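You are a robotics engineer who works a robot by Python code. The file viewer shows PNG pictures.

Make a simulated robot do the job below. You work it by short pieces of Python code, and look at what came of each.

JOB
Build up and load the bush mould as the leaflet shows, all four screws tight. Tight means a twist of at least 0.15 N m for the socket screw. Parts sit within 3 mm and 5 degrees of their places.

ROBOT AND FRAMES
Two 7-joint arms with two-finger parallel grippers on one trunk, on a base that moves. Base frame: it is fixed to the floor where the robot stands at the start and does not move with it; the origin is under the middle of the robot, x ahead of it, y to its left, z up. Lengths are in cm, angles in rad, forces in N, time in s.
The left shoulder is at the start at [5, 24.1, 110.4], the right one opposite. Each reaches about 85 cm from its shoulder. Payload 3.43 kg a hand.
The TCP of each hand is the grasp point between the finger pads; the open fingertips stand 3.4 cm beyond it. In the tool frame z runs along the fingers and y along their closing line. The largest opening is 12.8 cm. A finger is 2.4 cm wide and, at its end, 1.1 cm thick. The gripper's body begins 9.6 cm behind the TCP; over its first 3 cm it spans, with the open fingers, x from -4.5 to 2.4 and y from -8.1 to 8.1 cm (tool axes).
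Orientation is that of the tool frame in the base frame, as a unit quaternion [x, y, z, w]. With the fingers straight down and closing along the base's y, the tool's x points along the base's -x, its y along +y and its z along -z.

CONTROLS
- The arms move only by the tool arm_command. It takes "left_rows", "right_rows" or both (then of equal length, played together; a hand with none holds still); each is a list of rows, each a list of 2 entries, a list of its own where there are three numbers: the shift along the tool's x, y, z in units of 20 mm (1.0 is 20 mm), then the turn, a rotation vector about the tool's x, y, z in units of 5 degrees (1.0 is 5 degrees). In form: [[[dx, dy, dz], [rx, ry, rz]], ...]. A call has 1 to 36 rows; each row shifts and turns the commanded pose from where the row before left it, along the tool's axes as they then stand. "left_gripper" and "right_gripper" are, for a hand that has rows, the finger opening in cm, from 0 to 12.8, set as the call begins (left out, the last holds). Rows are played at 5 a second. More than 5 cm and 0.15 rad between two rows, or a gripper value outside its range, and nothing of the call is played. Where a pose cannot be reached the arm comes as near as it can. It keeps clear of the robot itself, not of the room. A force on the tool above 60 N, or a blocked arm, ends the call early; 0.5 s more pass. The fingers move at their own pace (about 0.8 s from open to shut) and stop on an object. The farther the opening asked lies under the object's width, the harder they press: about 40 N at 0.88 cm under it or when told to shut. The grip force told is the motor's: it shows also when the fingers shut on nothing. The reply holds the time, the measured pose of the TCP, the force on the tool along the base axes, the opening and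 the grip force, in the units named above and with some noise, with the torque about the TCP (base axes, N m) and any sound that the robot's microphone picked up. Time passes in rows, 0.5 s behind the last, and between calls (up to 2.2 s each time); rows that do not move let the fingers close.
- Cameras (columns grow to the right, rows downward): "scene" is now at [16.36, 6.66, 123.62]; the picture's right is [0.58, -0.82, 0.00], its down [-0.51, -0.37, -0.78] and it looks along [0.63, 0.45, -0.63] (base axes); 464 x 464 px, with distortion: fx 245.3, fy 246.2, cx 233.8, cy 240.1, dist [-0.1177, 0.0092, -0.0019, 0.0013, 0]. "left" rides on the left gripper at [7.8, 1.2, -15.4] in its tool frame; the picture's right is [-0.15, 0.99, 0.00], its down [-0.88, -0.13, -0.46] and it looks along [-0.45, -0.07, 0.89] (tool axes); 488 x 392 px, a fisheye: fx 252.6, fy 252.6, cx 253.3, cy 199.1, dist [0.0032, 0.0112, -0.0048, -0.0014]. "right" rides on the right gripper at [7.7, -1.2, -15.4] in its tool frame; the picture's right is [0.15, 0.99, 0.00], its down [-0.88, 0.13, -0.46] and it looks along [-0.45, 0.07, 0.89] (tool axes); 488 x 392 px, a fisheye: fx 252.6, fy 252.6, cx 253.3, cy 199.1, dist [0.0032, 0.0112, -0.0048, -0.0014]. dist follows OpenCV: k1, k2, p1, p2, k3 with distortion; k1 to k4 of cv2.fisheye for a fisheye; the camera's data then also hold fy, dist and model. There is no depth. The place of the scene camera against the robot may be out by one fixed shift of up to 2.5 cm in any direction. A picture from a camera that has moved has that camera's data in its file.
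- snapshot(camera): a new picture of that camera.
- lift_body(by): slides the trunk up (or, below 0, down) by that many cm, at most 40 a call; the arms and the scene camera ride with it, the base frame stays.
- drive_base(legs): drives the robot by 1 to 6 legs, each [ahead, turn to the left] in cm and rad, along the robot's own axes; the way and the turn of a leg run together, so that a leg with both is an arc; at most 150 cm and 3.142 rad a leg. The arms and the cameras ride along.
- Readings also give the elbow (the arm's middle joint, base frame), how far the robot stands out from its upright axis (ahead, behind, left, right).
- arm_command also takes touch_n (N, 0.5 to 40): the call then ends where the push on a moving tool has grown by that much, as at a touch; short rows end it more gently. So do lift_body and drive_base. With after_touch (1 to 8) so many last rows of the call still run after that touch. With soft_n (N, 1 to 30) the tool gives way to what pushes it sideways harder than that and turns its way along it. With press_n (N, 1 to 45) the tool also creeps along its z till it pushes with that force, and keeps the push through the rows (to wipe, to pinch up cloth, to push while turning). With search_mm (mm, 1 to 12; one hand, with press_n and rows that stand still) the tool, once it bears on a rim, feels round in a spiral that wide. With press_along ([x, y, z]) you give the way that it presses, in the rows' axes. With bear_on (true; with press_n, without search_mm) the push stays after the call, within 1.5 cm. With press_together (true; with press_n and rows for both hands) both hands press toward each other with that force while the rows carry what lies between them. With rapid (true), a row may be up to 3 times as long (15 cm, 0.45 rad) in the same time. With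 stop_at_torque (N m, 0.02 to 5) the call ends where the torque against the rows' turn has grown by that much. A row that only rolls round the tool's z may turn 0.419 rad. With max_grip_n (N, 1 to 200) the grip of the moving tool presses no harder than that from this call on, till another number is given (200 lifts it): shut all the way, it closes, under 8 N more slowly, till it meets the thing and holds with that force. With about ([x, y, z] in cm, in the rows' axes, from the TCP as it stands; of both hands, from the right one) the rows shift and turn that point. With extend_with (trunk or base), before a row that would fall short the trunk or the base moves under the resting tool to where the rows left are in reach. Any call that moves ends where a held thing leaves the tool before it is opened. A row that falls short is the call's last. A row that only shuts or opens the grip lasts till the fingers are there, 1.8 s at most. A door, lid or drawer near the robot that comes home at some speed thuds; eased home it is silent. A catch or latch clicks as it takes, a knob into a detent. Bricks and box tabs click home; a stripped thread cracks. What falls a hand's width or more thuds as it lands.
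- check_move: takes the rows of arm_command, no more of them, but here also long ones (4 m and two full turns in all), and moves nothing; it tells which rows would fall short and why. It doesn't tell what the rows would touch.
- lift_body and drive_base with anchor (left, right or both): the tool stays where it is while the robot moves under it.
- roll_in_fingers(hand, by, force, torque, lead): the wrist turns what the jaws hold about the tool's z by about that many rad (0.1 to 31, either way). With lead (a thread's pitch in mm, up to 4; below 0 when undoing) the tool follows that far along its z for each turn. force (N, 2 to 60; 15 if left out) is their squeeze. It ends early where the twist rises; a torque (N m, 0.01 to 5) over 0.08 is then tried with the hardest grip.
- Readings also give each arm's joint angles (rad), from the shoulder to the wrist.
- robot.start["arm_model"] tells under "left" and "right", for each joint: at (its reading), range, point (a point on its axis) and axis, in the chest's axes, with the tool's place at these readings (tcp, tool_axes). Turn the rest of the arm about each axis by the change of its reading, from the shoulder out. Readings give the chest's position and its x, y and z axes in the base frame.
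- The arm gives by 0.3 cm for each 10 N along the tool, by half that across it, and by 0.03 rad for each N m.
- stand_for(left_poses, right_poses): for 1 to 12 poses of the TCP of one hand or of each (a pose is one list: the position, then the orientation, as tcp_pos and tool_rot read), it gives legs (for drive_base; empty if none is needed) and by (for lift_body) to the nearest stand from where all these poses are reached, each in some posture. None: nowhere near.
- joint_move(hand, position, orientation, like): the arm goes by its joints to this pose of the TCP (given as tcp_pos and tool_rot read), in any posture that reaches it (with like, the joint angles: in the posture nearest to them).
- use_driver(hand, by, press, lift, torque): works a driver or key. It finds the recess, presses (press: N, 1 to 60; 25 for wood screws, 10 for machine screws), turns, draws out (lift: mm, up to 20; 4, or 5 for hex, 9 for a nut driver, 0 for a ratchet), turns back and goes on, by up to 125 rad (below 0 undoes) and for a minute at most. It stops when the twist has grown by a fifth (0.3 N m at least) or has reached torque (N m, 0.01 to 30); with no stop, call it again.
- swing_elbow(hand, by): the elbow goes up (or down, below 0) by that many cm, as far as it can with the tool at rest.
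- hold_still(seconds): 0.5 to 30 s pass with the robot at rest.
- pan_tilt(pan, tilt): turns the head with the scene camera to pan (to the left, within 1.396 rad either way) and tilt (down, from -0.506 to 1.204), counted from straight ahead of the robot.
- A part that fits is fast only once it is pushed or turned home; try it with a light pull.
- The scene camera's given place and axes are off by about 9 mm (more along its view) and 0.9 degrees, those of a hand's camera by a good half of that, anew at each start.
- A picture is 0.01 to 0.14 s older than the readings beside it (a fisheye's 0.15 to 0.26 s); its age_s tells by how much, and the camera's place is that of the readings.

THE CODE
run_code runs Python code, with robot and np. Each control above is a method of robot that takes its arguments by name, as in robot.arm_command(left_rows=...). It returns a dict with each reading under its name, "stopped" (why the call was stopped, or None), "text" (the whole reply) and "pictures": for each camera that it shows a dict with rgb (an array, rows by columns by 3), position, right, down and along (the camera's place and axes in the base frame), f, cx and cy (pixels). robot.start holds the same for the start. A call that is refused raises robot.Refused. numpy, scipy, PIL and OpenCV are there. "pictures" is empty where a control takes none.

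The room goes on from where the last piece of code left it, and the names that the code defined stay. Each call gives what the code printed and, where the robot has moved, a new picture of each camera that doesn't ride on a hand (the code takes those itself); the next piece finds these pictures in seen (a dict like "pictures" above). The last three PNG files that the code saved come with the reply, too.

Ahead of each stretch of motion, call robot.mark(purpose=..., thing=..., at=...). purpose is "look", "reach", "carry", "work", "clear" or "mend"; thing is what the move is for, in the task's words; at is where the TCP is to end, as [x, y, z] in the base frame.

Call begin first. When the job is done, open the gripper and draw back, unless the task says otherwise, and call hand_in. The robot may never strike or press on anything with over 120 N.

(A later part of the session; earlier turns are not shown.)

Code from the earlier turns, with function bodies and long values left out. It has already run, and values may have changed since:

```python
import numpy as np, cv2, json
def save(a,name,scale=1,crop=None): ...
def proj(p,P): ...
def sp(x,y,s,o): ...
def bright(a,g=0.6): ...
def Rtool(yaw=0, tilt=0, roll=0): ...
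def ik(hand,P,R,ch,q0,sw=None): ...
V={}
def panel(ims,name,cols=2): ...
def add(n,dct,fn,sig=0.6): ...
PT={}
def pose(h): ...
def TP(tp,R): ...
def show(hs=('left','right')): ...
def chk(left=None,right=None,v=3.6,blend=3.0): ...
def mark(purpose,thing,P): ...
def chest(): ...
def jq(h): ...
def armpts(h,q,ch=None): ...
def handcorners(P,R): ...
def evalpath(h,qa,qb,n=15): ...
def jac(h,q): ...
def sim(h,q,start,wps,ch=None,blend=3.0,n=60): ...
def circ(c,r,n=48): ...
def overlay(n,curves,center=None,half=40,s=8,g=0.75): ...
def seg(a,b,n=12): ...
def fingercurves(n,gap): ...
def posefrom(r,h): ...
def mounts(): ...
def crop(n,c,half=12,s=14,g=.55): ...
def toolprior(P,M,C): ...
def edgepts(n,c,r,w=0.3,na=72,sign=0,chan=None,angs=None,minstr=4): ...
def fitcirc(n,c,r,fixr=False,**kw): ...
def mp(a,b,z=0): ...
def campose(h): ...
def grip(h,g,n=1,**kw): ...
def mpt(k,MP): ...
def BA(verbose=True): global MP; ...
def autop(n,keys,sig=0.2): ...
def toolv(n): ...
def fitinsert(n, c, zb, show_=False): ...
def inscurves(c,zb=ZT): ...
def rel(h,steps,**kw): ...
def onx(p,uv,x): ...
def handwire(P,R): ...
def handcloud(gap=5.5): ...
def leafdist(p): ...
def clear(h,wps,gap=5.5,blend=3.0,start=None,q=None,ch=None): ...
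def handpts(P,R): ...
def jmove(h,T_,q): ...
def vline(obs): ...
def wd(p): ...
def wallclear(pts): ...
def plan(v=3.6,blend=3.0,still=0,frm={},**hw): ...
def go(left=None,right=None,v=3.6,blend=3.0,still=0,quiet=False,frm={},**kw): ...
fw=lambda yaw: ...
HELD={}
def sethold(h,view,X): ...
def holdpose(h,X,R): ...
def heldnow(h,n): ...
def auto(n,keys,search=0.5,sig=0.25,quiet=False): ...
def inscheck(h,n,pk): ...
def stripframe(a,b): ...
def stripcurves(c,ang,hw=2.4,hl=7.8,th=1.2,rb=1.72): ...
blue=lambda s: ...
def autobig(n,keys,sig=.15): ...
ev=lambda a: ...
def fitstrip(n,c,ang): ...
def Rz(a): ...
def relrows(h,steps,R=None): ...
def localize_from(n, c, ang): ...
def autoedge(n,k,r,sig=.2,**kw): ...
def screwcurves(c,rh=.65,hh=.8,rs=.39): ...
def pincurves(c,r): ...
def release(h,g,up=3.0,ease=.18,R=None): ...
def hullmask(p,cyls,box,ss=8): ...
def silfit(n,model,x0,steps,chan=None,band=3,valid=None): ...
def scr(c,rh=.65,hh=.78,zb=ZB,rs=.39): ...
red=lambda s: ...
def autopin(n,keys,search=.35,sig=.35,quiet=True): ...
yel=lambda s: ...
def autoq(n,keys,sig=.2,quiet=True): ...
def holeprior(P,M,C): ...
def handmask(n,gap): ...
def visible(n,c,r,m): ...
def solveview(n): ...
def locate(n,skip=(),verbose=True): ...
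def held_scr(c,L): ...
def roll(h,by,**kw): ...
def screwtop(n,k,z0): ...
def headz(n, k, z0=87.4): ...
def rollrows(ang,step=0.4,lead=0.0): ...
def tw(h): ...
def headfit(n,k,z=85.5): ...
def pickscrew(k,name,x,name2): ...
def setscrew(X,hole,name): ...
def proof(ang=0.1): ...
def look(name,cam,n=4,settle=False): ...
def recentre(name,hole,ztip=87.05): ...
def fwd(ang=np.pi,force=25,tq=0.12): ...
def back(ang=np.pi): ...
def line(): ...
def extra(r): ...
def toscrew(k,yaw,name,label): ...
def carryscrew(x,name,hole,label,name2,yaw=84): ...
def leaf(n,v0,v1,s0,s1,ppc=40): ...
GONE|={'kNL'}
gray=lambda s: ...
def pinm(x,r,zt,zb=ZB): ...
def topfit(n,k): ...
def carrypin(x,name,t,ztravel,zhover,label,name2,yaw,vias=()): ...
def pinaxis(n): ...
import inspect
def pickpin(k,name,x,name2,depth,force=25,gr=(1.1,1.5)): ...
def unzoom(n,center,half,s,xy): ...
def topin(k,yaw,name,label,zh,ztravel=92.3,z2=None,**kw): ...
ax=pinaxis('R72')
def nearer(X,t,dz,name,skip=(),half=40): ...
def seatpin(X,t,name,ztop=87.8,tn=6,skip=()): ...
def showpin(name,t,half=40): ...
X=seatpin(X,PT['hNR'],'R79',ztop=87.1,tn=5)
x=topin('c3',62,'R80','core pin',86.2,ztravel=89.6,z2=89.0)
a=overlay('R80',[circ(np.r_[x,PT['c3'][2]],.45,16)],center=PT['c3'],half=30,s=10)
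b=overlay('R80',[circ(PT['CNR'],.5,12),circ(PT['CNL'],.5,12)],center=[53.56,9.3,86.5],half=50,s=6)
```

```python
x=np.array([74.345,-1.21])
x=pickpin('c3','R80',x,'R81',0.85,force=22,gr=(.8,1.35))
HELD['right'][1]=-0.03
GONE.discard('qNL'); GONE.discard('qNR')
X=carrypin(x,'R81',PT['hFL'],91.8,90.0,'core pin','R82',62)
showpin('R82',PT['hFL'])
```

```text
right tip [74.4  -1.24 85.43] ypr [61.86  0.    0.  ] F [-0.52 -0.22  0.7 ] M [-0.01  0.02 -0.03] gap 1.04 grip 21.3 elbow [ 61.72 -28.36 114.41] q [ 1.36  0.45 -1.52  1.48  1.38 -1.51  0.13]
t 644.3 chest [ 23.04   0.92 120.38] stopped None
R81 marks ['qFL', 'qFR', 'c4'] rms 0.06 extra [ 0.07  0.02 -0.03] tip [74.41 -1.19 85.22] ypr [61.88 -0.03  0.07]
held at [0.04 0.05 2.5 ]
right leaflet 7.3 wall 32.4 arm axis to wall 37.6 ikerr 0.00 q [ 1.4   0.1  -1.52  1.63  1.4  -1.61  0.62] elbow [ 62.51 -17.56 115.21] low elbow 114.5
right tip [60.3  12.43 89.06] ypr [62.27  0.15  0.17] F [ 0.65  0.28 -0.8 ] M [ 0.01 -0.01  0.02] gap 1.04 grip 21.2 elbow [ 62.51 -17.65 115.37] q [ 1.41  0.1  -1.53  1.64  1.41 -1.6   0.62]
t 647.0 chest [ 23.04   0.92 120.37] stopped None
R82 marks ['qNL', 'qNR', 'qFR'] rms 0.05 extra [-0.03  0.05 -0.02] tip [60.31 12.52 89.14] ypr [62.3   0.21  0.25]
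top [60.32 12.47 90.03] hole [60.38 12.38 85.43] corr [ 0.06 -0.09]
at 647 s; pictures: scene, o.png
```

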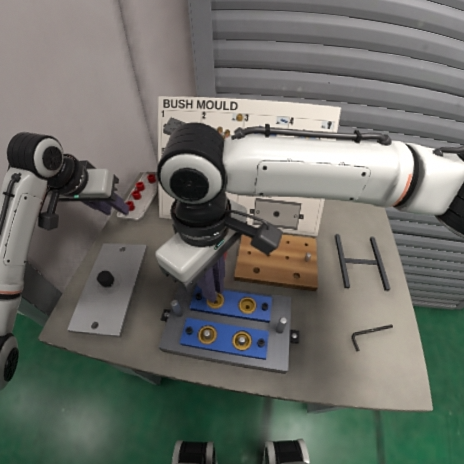

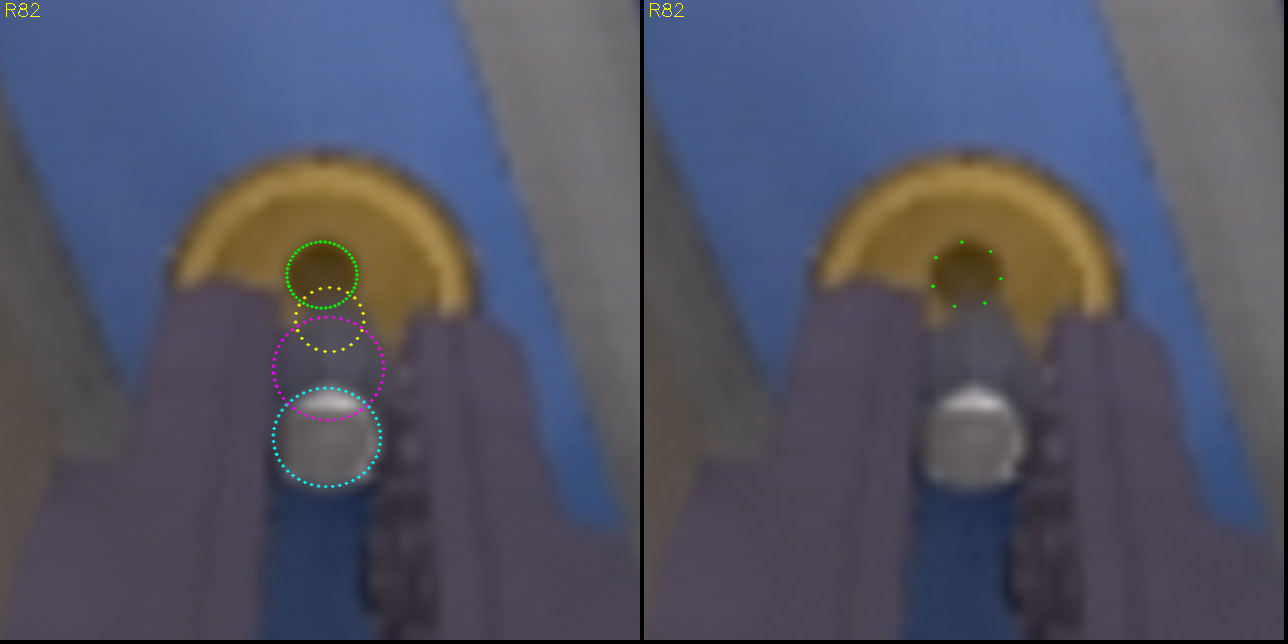

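```python
X=nearer(X,PT['hFL'],-.8,'R83')
if np.linalg.norm((PT['hFL']-X)[:2])<.08:
    X=seatpin(X,PT['hFL'],'R84',ztop=87.1,tn=5)
    a=overlay('R84',[circ(PT['hFL'],.56,24),circ(X,.5,12)],center=X+ax*1.2,half=30,s=10,g=.6)
    panel([a],'o2.png',1)
```

```text
R83 marks ['qNL', 'qNR', 'qFR'] rms 0.05 extra [-0.04  0.04  0.03] tip [60.37 12.45 88.3 ] ypr [62.28  0.25  0.28]
[60.38 12.39 89.19] corr [-0.   -0.01]
right tip [60.44 12.41 86.57] ypr [62.27  0.23  0.25] F [ 0.3  -0.34  0.  ] M [-0.01  0.    0.02] gap 1.09 grip 22.4 elbow [ 62.16 -17.69 113.6 ] q [ 1.36  0.1  -1.56  1.62  1.36 -1.56  0.61]
t 651.2 chest [ 23.04   0.91 120.36] stopped stopped in row 9 (right hand): the force on the tool changed by as much as was asked; the commanded pose now lies on the row's line, as far along as the tool got
   >> stopped in row 9 (right hand): the force on the tool changed by as much as was asked; the commanded pose now lies on the row's line, as far along as the tool got
R84 marks ['qNL', 'qNR', 'qFR'] rms 0.04 extra [ 0.    0.02 -0.05] tip [60.44 12.44 86.4 ] ypr [62.29  0.31  0.23]
moved [ 0.03  0.06 -1.79] top [60.45 12.39 87.3 ]
right tip [60.44 12.41 86.57] ypr [62.27  0.23  0.25] F [0.37 0.39 0.5 ] M [-0.    0.02  0.05] gap 1.09 grip 22.2 elbow [ 62.17 -17.66 113.85] q [ 1.36  0.1  -1.56  1.62  1.36 -1.56  0.61]
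t 651.8 chest [ 23.04   0.92 120.36] stopped None
at 652 s; pictures: scene, o.png, o2.png
```

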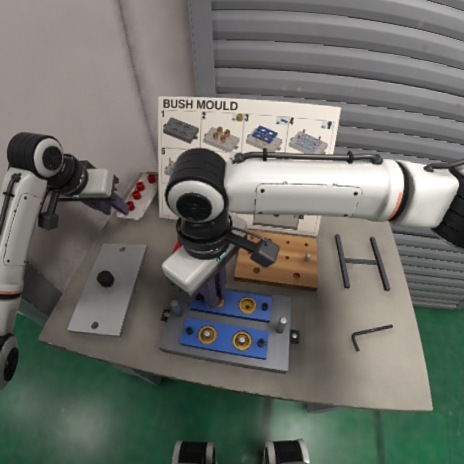

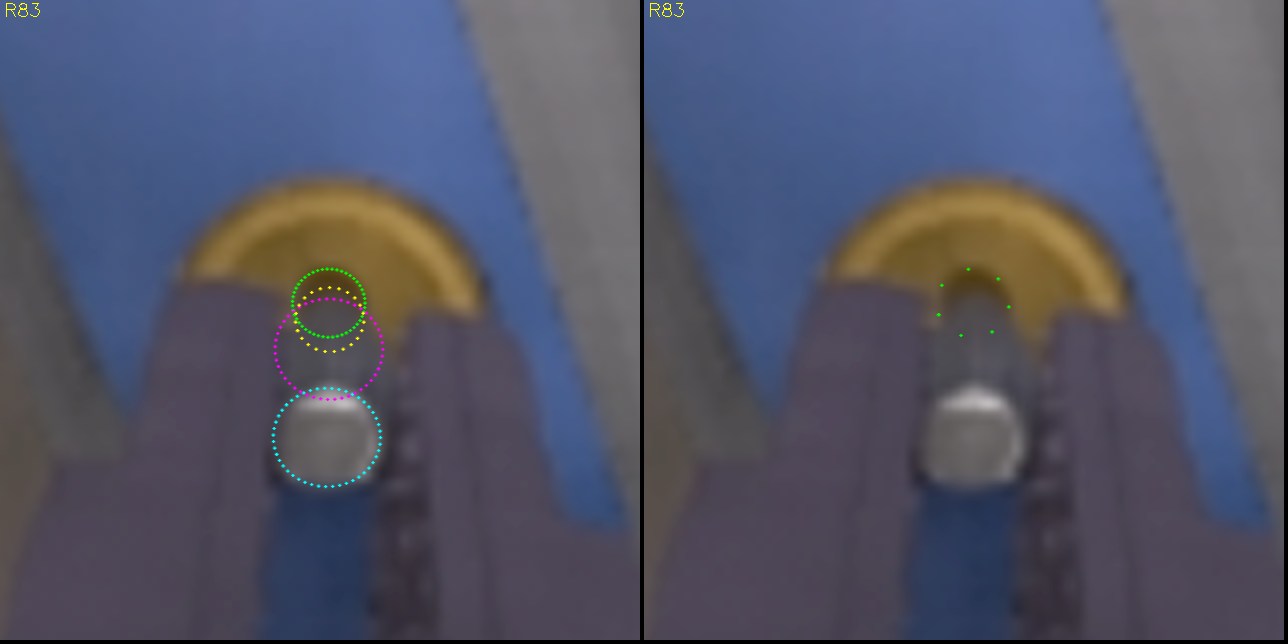

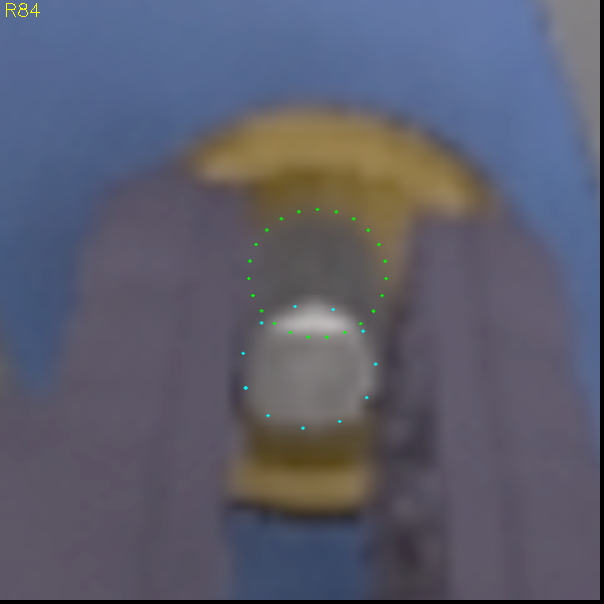

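```python
PT['CFL']=np.array([60.38,12.38,87.22])
mark('clear','core pin',pose('right')[0]+[0,0,2.5])
release('right',2.3,up=2.0,ease=.15)
x=topin('c4',62,'R85','core pin',86.2,ztravel=89.6,z2=89.0)
a=overlay('R85',[circ(np.r_[x,PT['c4'][2]],.45,16)],center=PT['c4'],half=30,s=10)
b=overlay('R85',[circ(PT['CNR'],.5,12),circ(PT['CNL'],.5,12),circ(PT['CFL'],.5,12)],center=[57,9.3,86.5],half=50,s=6)
panel([a,b,bright(V['R85']['rgb'],.8)],'o.png',3)
```

```text
right leaflet 7.1 wall 32.4 arm axis to wall 37.5 ikerr 0.00 q [ 1.37  0.58 -1.51  1.58  1.4  -1.52  0.09] elbow [ 60.94 -32.47 115.06] low elbow 115.1
right tip [74.21 -5.6  86.12] ypr [62.03  0.    0.  ] F [ 0.22 -0.52  0.  ] M [0.01 0.02 0.01] gap 2.29 grip 0.0 elbow [ 60.83 -32.36 114.93] q [ 1.35  0.58 -1.5   1.58  1.39 -1.52  0.09]
t 655.4 chest [ 22.9    0.91 120.47] stopped None
R85 marks ['qFR'] rms 0.03 extra [-0.02 -0.12  0.04] tip [74.24 -5.64 86.01] ypr [62.    0.45  0.3 ]
pin [74.41 -5.66] [74.34 -5.61 86.1 ] {'xy': array([74.41, -5.66]), 'r': np.float64(0.5324145397825015), 'con': np.float64(59.89475421891203), 'rms': np.float64(10.272180750774824)}
at 656 s; pictures: scene, o.png
```

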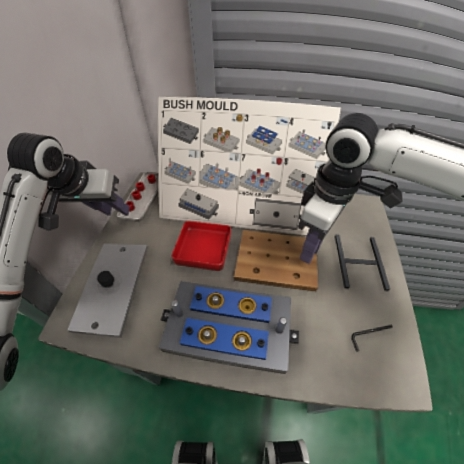

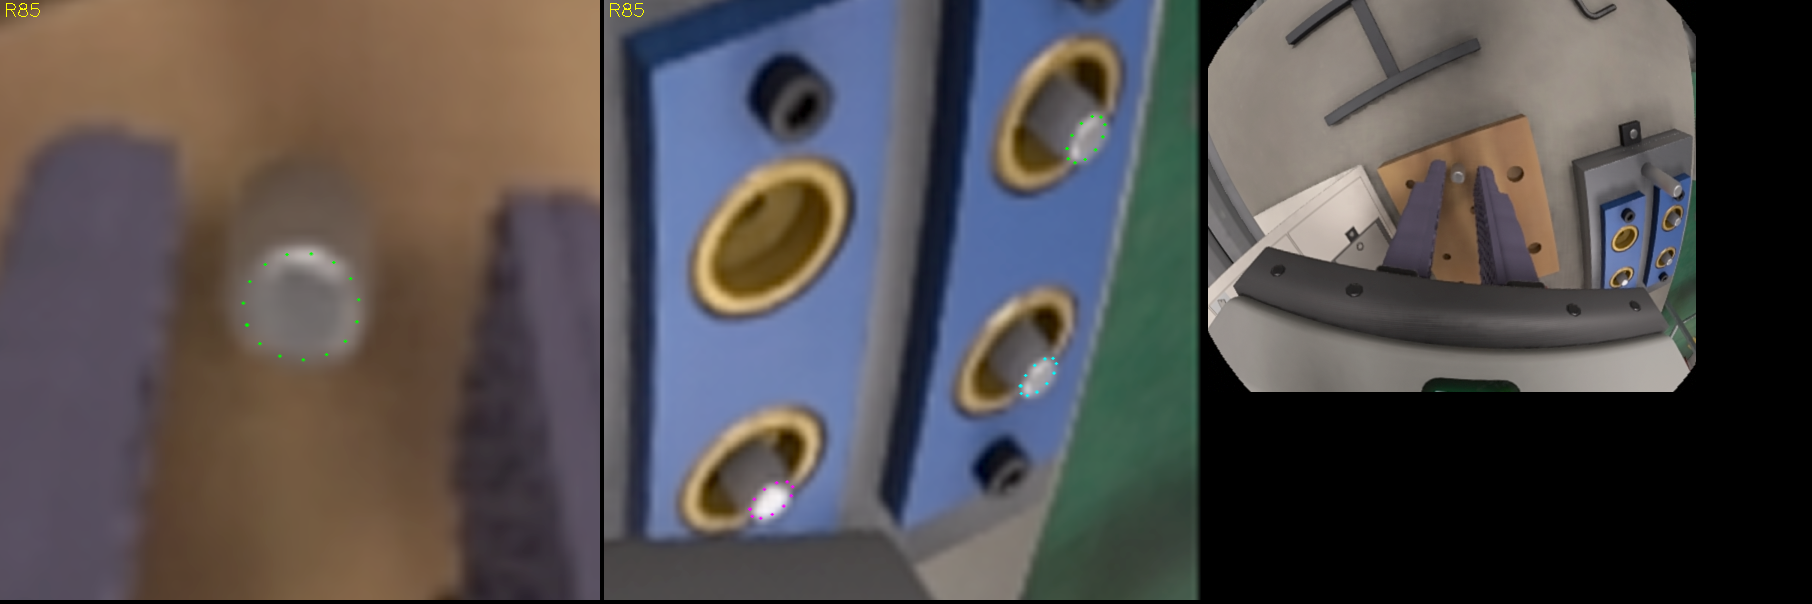

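```python
x=x-np.array([.02,.015])
x=pickpin('c4','R85',x,'R86',0.85,force=22,gr=(.8,1.35))
HELD['right'][1]=-0.03
X=carrypin(x,'R86',PT['hFR'],91.8,90.0,'core pin','R87',62)
showpin('R87',PT['hFR'])
```

```text
right tip [74.31 -5.6  85.35] ypr [61.94  0.47  0.35] F [-0.78 -0.33  0.1 ] M [0.   0.01 0.02] gap 1.03 grip 19.6 elbow [ 60.68 -32.46 114.8 ] q [ 1.34  0.59 -1.5   1.57  1.38 -1.51  0.08]
t 658.5 chest [ 22.9    0.91 120.47] stopped None
R86 marks ['qNR', 'qFR'] rms 0.04 extra [ 0.02 -0.13  0.04] tip [74.29 -5.61 85.14] ypr [61.94  0.36  0.34]
held at [ 0.01 -0.11  2.44]
right leaflet 7.3 wall 38.7 arm axis to wall 44.0 ikerr 0.00 q [ 1.38  0.3  -1.51  1.84  1.4  -1.62  0.62] elbow [ 62.52 -24.   114.79] low elbow 114.4
right tip [60.39  6.16 89.4 ] ypr [61.94  0.39  0.26] F [ 0.92 -0.91  0.1 ] M [0.06 0.03 0.04] gap 1.03 grip 19.7 elbow [ 62.65 -24.05 115.44] q [ 1.4   0.3  -1.52  1.85  1.42 -1.61  0.63]
t 661.1 chest [ 22.94   0.87 120.25] stopped None
R87 marks ['qNL', 'qNR'] rms 0.01 extra [ 0.07 -0.03 -0.03] tip [60.36  6.3  89.17] ypr [62.01  0.5   0.29]
top [60.38  6.27 90.13] hole [60.37  6.17 85.43] corr [-0.01 -0.1 ]
at 662 s; pictures: scene, o.png
```

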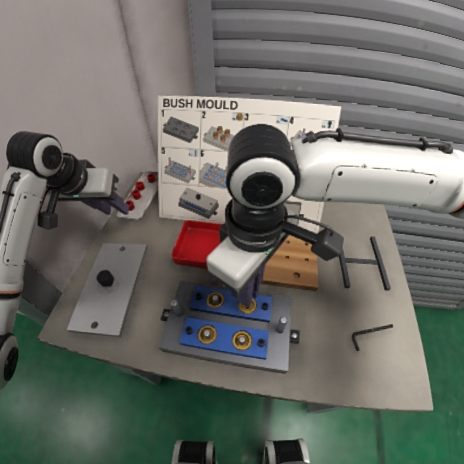

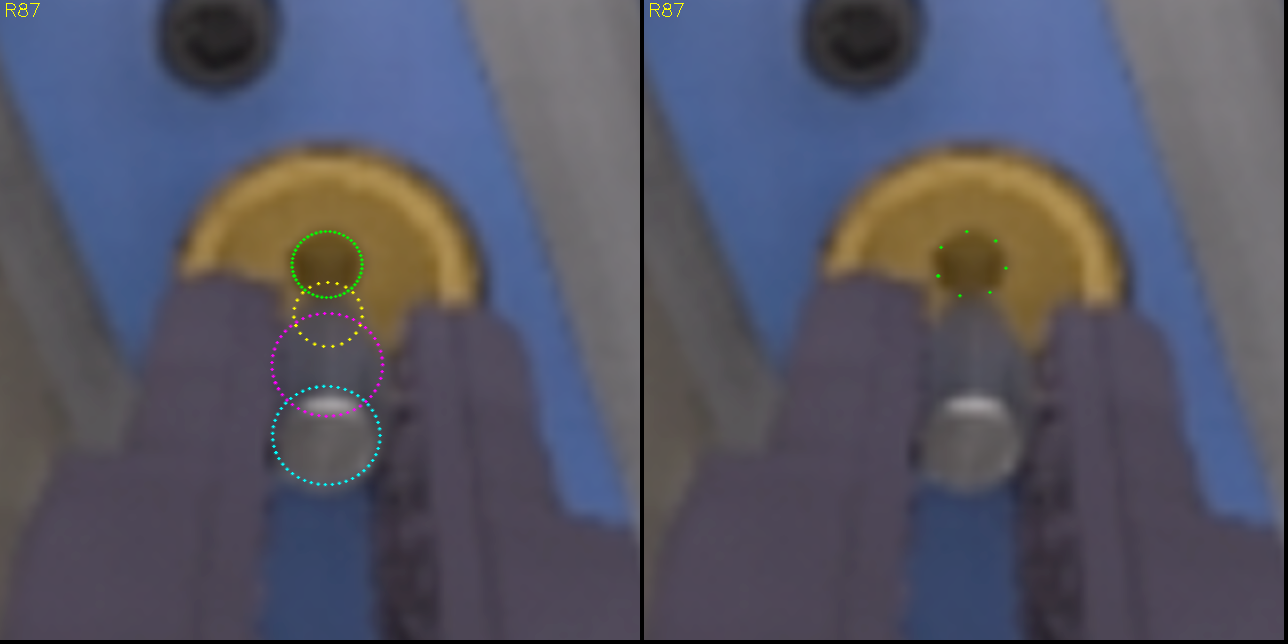

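```python
HELD['right'][0]-=0.045
X=heldnow('right','R87')
X=nearer(X,PT['hFR'],-.9,'R88')
if np.linalg.norm((PT['hFR']-X)[:2])<.08:
    X=seatpin(X,PT['hFR'],'R89',ztop=87.1,tn=5)
    a=overlay('R89',[circ(PT['hFR'],.56,24),circ(X,.5,12)],center=X+ax*1.2,half=30,s=10,g=.6)
    panel([a],'o2.png',1)
```

```text
R88 marks ['qNL', 'qNR'] rms 0.01 extra [-0.03  0.05  0.  ] tip [60.4   6.1  88.17] ypr [61.96  0.46  0.46]
[60.44  6.11 89.13] corr [-0.07  0.06]
at 663 s; pictures: scene, o.png
```

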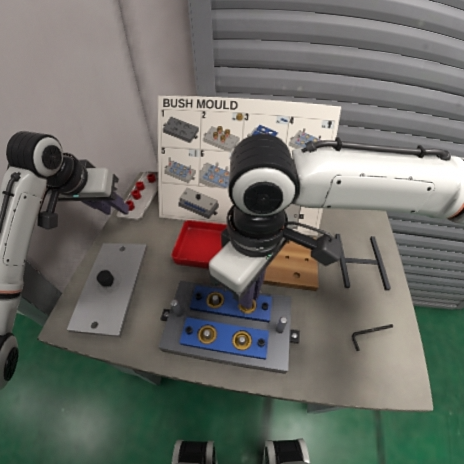

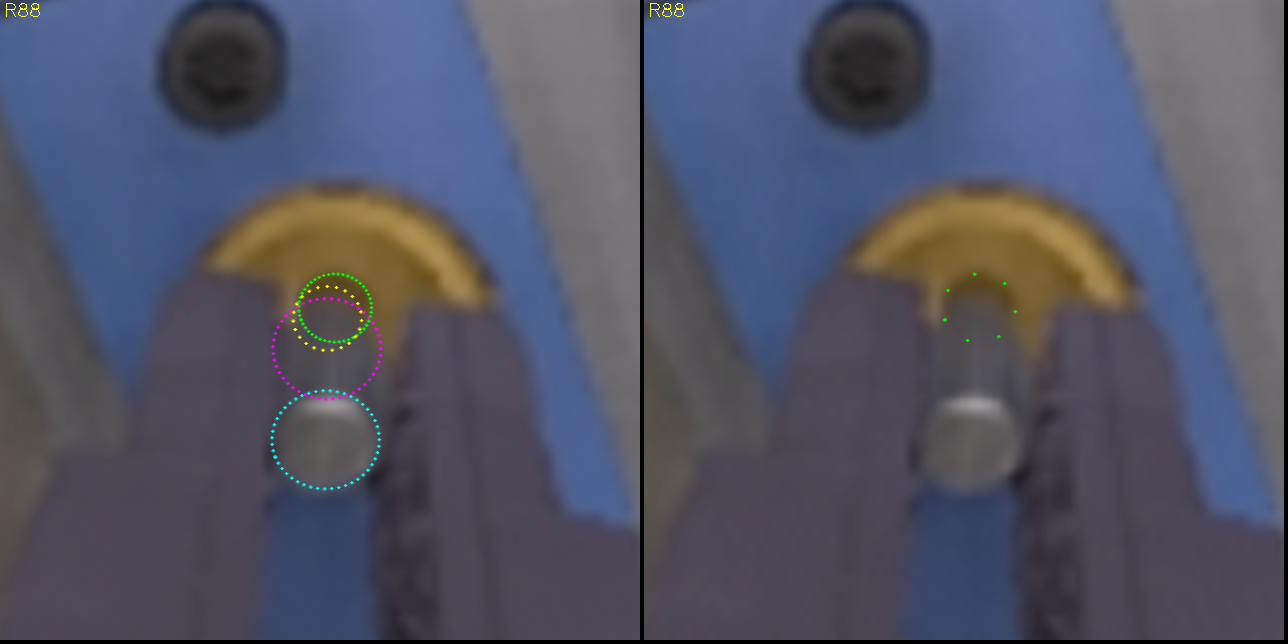

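```python
X=seatpin(X,PT['hFR'],'R89',ztop=87.1,tn=5)
a=overlay('R89',[circ(PT['hFR'],.56,24),circ(X,.5,12)],center=X+ax*1.2,half=30,s=10,g=.6)
panel([a],'o2.png',1)
```

```text
right tip [60.32  5.98 86.4 ] ypr [61.94  0.47  0.35] F [-0.26 -0.65  0.7 ] M [-0.05  0.01  0.02] gap 1.03 grip 19.8 elbow [ 62.28 -24.08 113.86] q [ 1.35  0.31 -1.56  1.84  1.35 -1.57  0.62]
t 665.4 chest [ 22.93   0.86 120.24] stopped stopped in row 9 (right hand): the force on the tool changed by as much as was asked; the commanded pose now lies on the row's line, as far along as the tool got
   >> stopped in row 9 (right hand): the force on the tool changed by as much as was asked; the commanded pose now lies on the row's line, as far along as the tool got
R89 marks ['qNL', 'qNR'] rms 0.07 extra [0.1  0.09 0.07] tip [60.34  6.14 86.34] ypr [62.01  0.47  0.33]
moved [-0.19  0.   -1.86] top [60.38  6.15 87.3 ]
right tip [60.32  5.98 86.4 ] ypr [61.94  0.47  0.35] F [0.74 0.24 0.  ] M [-0.05  0.   -0.01] gap 1.03 grip 19.7 elbow [ 62.28 -24.08 113.86] q [ 1.35  0.31 -1.56  1.84  1.35 -1.56  0.62]
t 665.9 chest [ 22.94   0.87 120.25] stopped None
at 666 s; pictures: scene, o2.png
```

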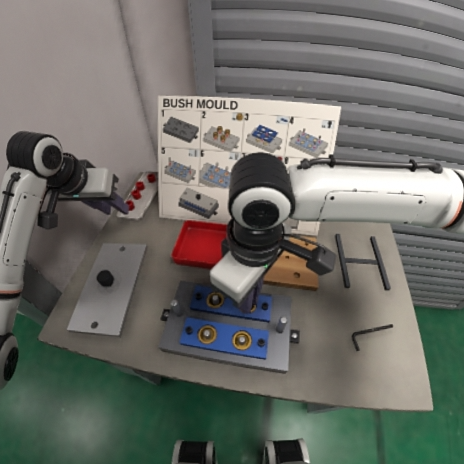

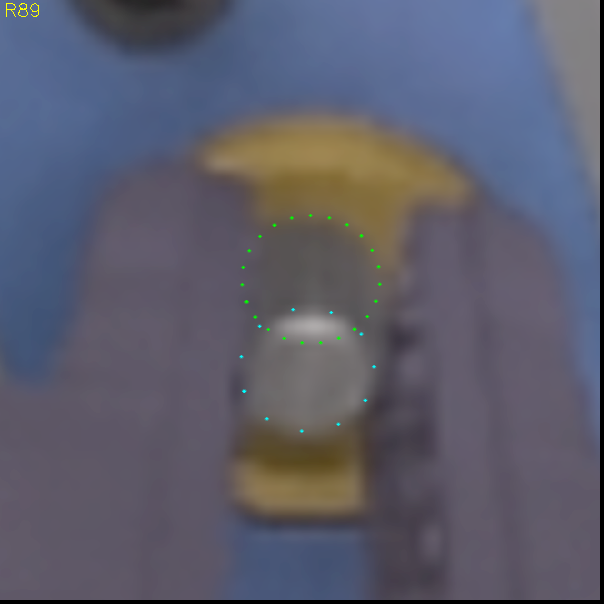

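```python
PT['CFR']=np.array([60.37,6.17,87.22])
look('L11','left',8); look('S13','scene',8)
show(['left'])
print({k:PT[k] for k in PT if k[0]=='b' or k.startswith('lid') or k.startswith('kn')})
im=bright(V['L11']['rgb'],.8)
save(im,'o.png',scale=3)
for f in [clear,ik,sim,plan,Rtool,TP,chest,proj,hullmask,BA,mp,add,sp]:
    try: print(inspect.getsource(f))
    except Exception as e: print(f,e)
```

```text
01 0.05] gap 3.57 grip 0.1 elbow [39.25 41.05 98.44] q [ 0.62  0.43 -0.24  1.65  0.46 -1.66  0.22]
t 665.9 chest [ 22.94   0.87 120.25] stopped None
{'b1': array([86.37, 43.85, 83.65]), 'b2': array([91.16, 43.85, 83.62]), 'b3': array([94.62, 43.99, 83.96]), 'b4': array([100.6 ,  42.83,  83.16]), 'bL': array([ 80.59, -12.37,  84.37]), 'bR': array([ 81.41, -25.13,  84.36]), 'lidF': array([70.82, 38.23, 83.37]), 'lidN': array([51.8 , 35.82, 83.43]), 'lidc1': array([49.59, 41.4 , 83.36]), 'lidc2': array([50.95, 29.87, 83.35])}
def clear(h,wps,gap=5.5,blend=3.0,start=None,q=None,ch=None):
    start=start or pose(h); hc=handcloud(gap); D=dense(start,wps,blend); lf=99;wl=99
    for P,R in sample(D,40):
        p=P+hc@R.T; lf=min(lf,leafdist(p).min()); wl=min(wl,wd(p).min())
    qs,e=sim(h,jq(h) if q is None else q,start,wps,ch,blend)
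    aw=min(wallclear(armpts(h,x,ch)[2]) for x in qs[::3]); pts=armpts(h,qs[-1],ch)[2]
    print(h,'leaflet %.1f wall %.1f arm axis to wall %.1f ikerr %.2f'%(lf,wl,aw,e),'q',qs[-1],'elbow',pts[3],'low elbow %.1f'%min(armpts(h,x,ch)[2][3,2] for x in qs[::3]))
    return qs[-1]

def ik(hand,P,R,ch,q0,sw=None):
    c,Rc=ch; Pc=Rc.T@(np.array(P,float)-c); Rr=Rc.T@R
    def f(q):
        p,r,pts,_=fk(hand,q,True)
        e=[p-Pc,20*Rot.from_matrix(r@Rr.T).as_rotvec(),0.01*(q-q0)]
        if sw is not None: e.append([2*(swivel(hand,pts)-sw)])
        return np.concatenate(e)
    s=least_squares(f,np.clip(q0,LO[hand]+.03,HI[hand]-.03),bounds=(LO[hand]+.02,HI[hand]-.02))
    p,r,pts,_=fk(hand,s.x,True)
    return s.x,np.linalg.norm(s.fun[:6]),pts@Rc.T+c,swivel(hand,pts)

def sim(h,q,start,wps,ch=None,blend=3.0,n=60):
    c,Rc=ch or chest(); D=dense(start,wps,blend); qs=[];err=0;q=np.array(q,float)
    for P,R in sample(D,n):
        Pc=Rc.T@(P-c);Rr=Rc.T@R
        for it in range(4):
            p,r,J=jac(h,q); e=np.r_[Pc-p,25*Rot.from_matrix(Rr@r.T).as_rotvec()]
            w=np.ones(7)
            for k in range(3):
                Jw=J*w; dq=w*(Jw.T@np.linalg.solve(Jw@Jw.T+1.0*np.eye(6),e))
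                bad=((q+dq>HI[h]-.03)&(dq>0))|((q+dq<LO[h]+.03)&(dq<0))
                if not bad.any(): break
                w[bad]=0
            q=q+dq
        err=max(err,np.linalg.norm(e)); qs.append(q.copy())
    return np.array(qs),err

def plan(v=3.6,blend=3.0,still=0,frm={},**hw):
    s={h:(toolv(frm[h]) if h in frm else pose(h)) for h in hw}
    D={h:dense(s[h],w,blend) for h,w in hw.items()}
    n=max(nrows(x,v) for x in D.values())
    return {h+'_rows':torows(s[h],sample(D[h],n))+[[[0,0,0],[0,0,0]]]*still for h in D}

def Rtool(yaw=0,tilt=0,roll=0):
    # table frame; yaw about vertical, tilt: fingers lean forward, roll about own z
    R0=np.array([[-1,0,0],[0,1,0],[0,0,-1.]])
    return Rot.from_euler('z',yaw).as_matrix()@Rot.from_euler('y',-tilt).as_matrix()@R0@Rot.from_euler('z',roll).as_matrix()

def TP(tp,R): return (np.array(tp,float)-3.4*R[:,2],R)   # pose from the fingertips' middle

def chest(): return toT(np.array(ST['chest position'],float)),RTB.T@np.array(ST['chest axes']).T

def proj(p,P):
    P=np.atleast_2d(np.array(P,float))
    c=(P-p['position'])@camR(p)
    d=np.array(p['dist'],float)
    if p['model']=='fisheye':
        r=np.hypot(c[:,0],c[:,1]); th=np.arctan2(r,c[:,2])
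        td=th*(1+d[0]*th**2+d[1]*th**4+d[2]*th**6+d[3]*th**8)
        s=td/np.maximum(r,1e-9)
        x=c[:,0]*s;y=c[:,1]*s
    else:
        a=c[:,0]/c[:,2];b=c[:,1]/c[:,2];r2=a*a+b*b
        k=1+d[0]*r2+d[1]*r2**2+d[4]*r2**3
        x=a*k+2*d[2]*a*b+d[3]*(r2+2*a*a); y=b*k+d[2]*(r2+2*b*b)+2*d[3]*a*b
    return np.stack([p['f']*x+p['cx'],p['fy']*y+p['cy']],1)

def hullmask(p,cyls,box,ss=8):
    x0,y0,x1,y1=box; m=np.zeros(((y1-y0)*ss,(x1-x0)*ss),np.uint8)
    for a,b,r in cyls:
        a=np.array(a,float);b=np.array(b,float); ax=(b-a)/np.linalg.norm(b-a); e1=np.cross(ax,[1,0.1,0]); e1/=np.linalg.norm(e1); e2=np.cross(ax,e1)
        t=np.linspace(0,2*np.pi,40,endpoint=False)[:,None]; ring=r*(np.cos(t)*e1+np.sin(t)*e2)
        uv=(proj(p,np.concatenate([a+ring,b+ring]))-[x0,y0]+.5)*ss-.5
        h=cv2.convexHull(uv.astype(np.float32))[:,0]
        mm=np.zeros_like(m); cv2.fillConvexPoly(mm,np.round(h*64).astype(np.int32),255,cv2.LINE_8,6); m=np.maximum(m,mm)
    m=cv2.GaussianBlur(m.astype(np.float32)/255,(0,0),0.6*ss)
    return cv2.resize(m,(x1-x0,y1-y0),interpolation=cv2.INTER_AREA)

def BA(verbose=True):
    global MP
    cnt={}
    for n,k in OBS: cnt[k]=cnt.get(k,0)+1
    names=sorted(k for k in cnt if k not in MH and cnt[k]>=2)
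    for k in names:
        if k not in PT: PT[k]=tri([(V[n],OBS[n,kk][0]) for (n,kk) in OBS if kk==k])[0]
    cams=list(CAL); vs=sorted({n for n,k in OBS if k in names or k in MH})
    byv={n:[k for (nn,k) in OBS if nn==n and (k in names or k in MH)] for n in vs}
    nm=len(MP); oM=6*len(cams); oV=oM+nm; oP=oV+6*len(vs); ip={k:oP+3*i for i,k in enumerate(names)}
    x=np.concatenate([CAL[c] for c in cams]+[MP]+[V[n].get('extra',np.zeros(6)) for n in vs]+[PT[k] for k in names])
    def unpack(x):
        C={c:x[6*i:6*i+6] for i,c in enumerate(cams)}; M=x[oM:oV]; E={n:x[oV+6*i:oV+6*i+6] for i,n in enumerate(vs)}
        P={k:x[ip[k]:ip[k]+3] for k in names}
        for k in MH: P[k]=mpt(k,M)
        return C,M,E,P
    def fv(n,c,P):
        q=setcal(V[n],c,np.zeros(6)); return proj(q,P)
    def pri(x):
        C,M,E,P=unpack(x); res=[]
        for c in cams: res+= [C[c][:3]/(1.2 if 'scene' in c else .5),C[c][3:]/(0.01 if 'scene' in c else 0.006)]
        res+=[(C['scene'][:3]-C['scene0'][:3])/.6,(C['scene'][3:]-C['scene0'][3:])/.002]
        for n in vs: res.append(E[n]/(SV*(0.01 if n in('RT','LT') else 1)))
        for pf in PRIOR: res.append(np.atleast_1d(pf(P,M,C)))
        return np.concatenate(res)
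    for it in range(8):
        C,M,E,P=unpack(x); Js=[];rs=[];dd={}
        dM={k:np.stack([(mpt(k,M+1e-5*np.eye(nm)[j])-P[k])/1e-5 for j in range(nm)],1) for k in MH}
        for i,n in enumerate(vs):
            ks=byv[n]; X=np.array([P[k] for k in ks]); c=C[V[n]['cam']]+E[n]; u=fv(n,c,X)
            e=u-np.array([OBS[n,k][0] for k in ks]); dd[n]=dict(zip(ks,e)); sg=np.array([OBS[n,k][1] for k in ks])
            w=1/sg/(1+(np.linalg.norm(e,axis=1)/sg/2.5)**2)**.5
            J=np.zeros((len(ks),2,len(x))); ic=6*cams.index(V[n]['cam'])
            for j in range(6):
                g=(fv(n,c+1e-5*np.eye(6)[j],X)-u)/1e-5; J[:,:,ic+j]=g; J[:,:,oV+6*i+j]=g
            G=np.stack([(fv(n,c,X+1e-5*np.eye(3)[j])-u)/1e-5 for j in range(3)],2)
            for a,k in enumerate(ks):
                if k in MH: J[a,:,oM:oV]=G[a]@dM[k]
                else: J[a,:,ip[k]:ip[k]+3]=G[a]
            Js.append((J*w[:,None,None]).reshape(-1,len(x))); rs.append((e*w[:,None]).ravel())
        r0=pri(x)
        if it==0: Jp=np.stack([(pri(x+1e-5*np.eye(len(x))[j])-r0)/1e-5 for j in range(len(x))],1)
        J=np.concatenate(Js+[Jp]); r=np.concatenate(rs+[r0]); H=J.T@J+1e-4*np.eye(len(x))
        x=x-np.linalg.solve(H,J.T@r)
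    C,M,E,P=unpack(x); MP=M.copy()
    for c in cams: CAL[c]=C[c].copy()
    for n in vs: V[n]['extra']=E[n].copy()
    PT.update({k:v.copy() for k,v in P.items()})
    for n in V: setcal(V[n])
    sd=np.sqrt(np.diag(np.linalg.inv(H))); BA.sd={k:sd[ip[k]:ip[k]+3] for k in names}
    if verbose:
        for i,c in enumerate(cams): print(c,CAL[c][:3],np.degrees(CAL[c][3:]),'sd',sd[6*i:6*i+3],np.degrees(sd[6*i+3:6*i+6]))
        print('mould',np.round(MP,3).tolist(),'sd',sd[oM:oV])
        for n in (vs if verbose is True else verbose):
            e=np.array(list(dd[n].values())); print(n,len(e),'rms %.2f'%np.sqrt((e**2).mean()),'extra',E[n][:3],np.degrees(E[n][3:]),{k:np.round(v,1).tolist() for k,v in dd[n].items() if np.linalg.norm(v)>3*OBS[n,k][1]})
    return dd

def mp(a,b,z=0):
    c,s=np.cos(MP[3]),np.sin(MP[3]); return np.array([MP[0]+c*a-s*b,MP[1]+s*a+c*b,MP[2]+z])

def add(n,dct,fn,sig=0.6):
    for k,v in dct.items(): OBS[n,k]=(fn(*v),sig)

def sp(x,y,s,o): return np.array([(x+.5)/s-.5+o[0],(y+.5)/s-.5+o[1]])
at 666 s; pictures: o.png
```

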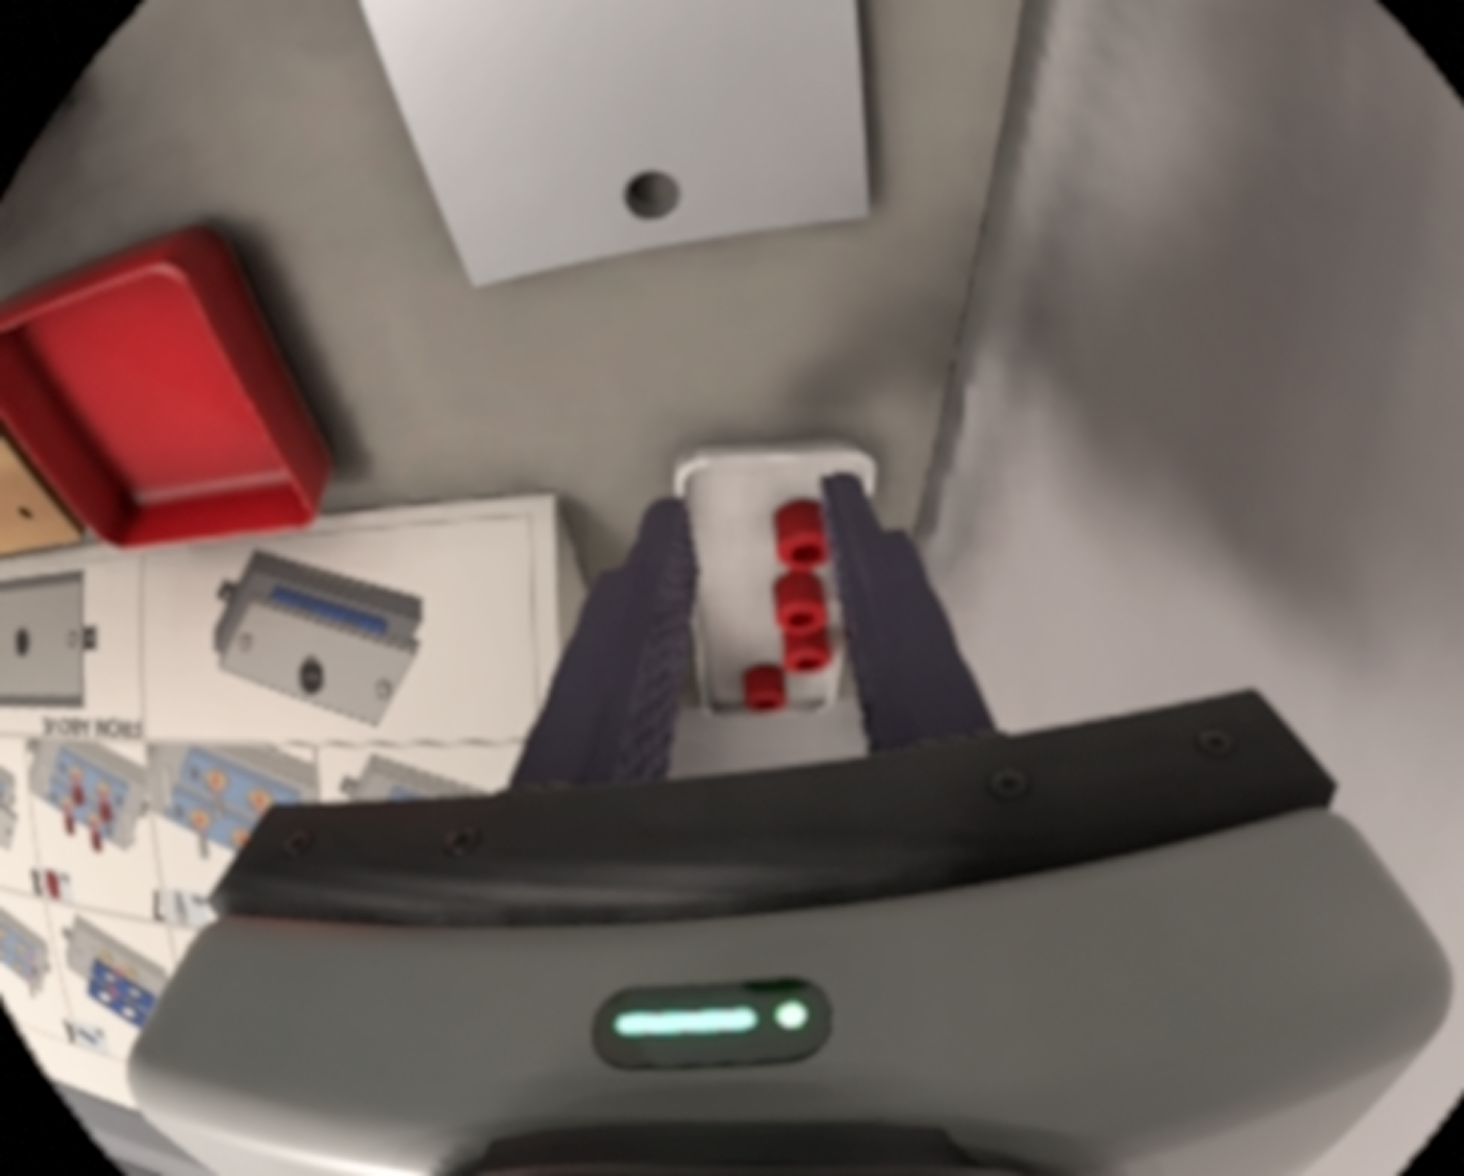

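```python
locate('L11'); locate('L10')
print(V['L11']['position'],V['L10']['position'])
red=lambda f:f[...,0]-.5*(f[...,1]+f[...,2])
B0={'b1':(85.7,43.5),'b2':(90.5,43.55),'b3':(94,43.8),'b4':(99.7,42.5)}
def bcurves(b,zf=82.45,h=1.7,r=1.05,n=20): return [circ([b[0],b[1],zf+h],r,n),circ([b[0],b[1],zf],r,n),circ([b[0],b[1],zf+h],.6,10)]
ims=[]
for n in ['L11','S13']+[k for k in V if k[0]=='L' and k not in('LT','L10','L11')]:
    u=proj(V[n],[92,43.5,83.5])[0]
    print(n,u,V[n]['position'])
cv=sum([bcurves(b,n=12)[:2] for b in B0.values()],[])
a=overlay('L11',cv,center=[91,43.5,83.5],half=50,s=9)
b=overlay('S13',cv,center=[91,43.5,83.5],half=30,s=15)
panel([a,b],'o.png')
```

```text
L11 marks ['lidF'] rms 0.01 extra [ 0.04 -0.02 -0.  ] tip [78.1  40.73 89.09] ypr [ 8.1  28.17  0.13]
L10 marks ['lidF'] rms 0.01 extra [ 0.04 -0.03 -0.01] tip [78.03 40.69 89.03] ypr [ 8.09 28.17  0.11]
[ 62.02  39.61 102.94] [ 61.94  39.58 102.88]
L11 [268.51 206.99] [ 62.02  39.61 102.94]
S13 [137.17 189.98] [ 40.88   5.02 129.86]
L0 [419.93 289.66] [ 29.63  28.96 120.82]
L1 [255.95 334.59] [ 32.73  41.35 120.88]
L2 [319.75 229.43] [ 50.28  27.54 105.  ]
L3 [302.75 261.56] [ 45.13  25.55 105.42]
L4 [306.73 236.39] [ 62.44  33.45 103.65]
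L5 [312.67 251.7 ] [ 63.65  33.51 100.24]
L6 [313.13 250.69] [ 63.71  33.43 100.36]
L7 [463.26 219.79] [ 47.88  16.82 103.84]
L8 [466.77 228.83] [ 47.7   16.97 101.88]
L9 [310.23 241.65] [ 51.75  33.94 103.97]
at 666 s; pictures: o.png
```

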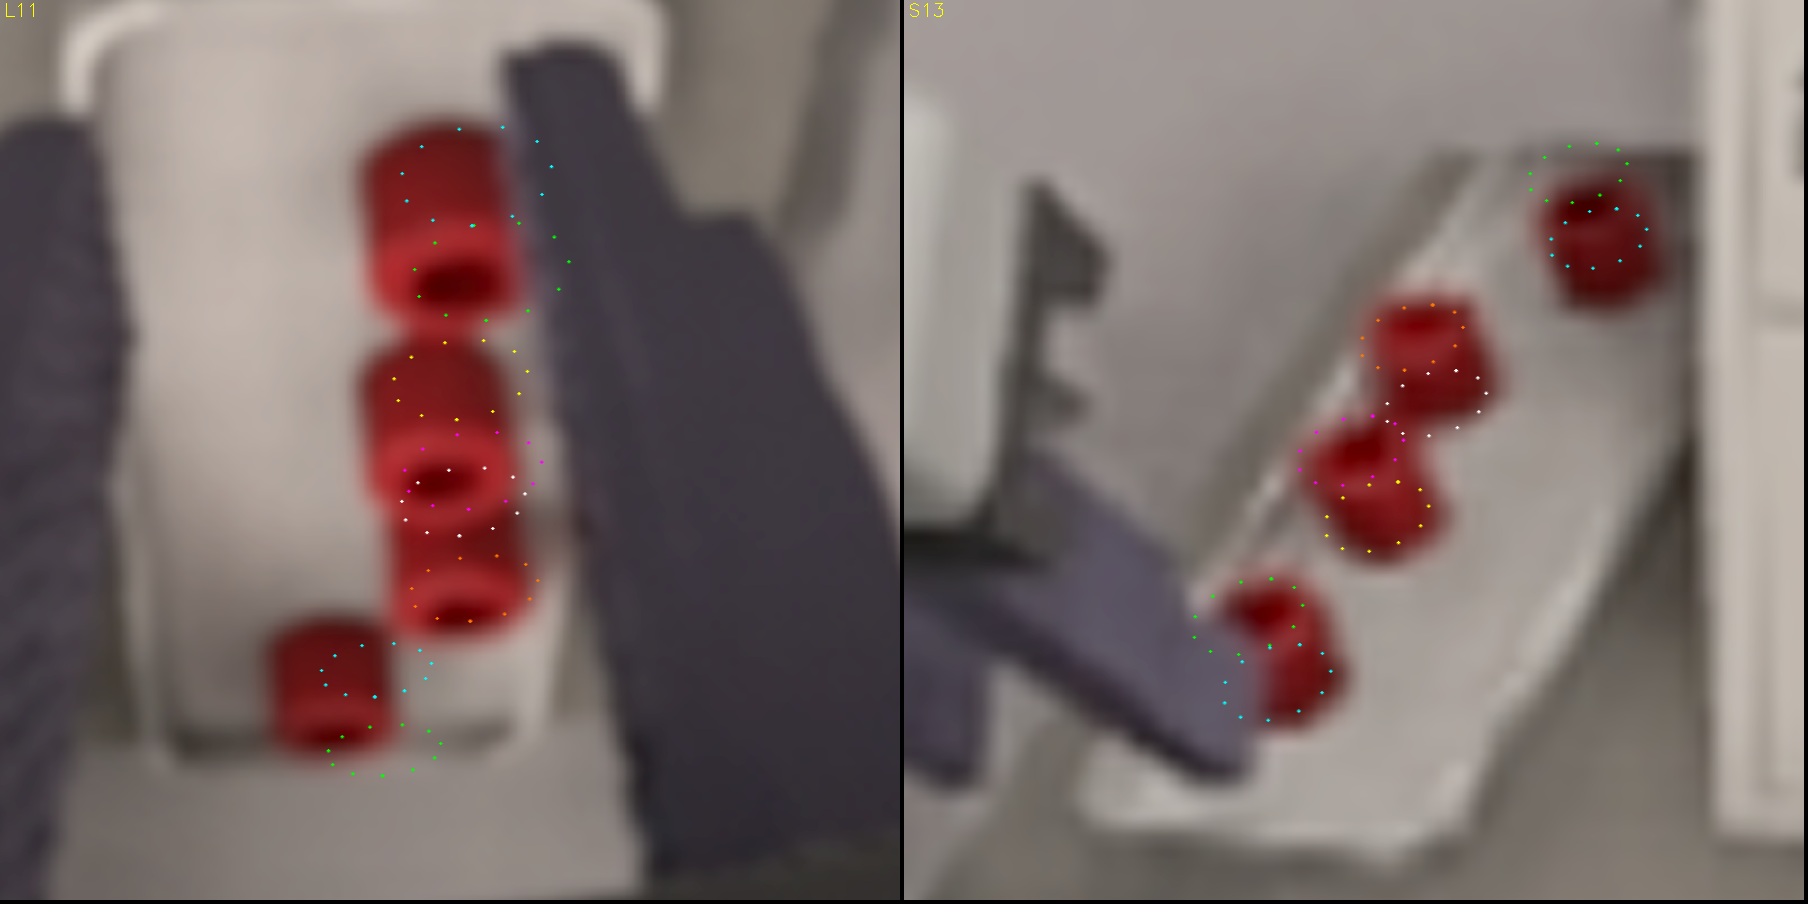

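```python
def redn(f):
    return (f[...,0]-.5*(f[...,1]+f[...,2]))/(f.sum(2)/3+25)
names=['L11','L10','L9','L6','L5','L4','L3','L2','L1','L0','S0','S1','S2','S3','S4','S5','S6','S7','S8','S9','S13']
ims=[]
B1={'b1':(85.6,43.0),'b2':(90.7,43.1),'b3':(94.2,43.6),'b4':(98.4,41.5)}
cv=sum([bcurves(b,n=10,h=1.8,r=1.1)[:2] for b in B1.values()],[])
for n in names:
    ims.append(overlay(n,cv,center=[91.5,43,83.5],half=45 if n[0]=='L' else 30,s=4 if n[0]=='L' else 6))
panel(ims,'o.png',5)
```

```text
at 666 s; pictures: o.png
```

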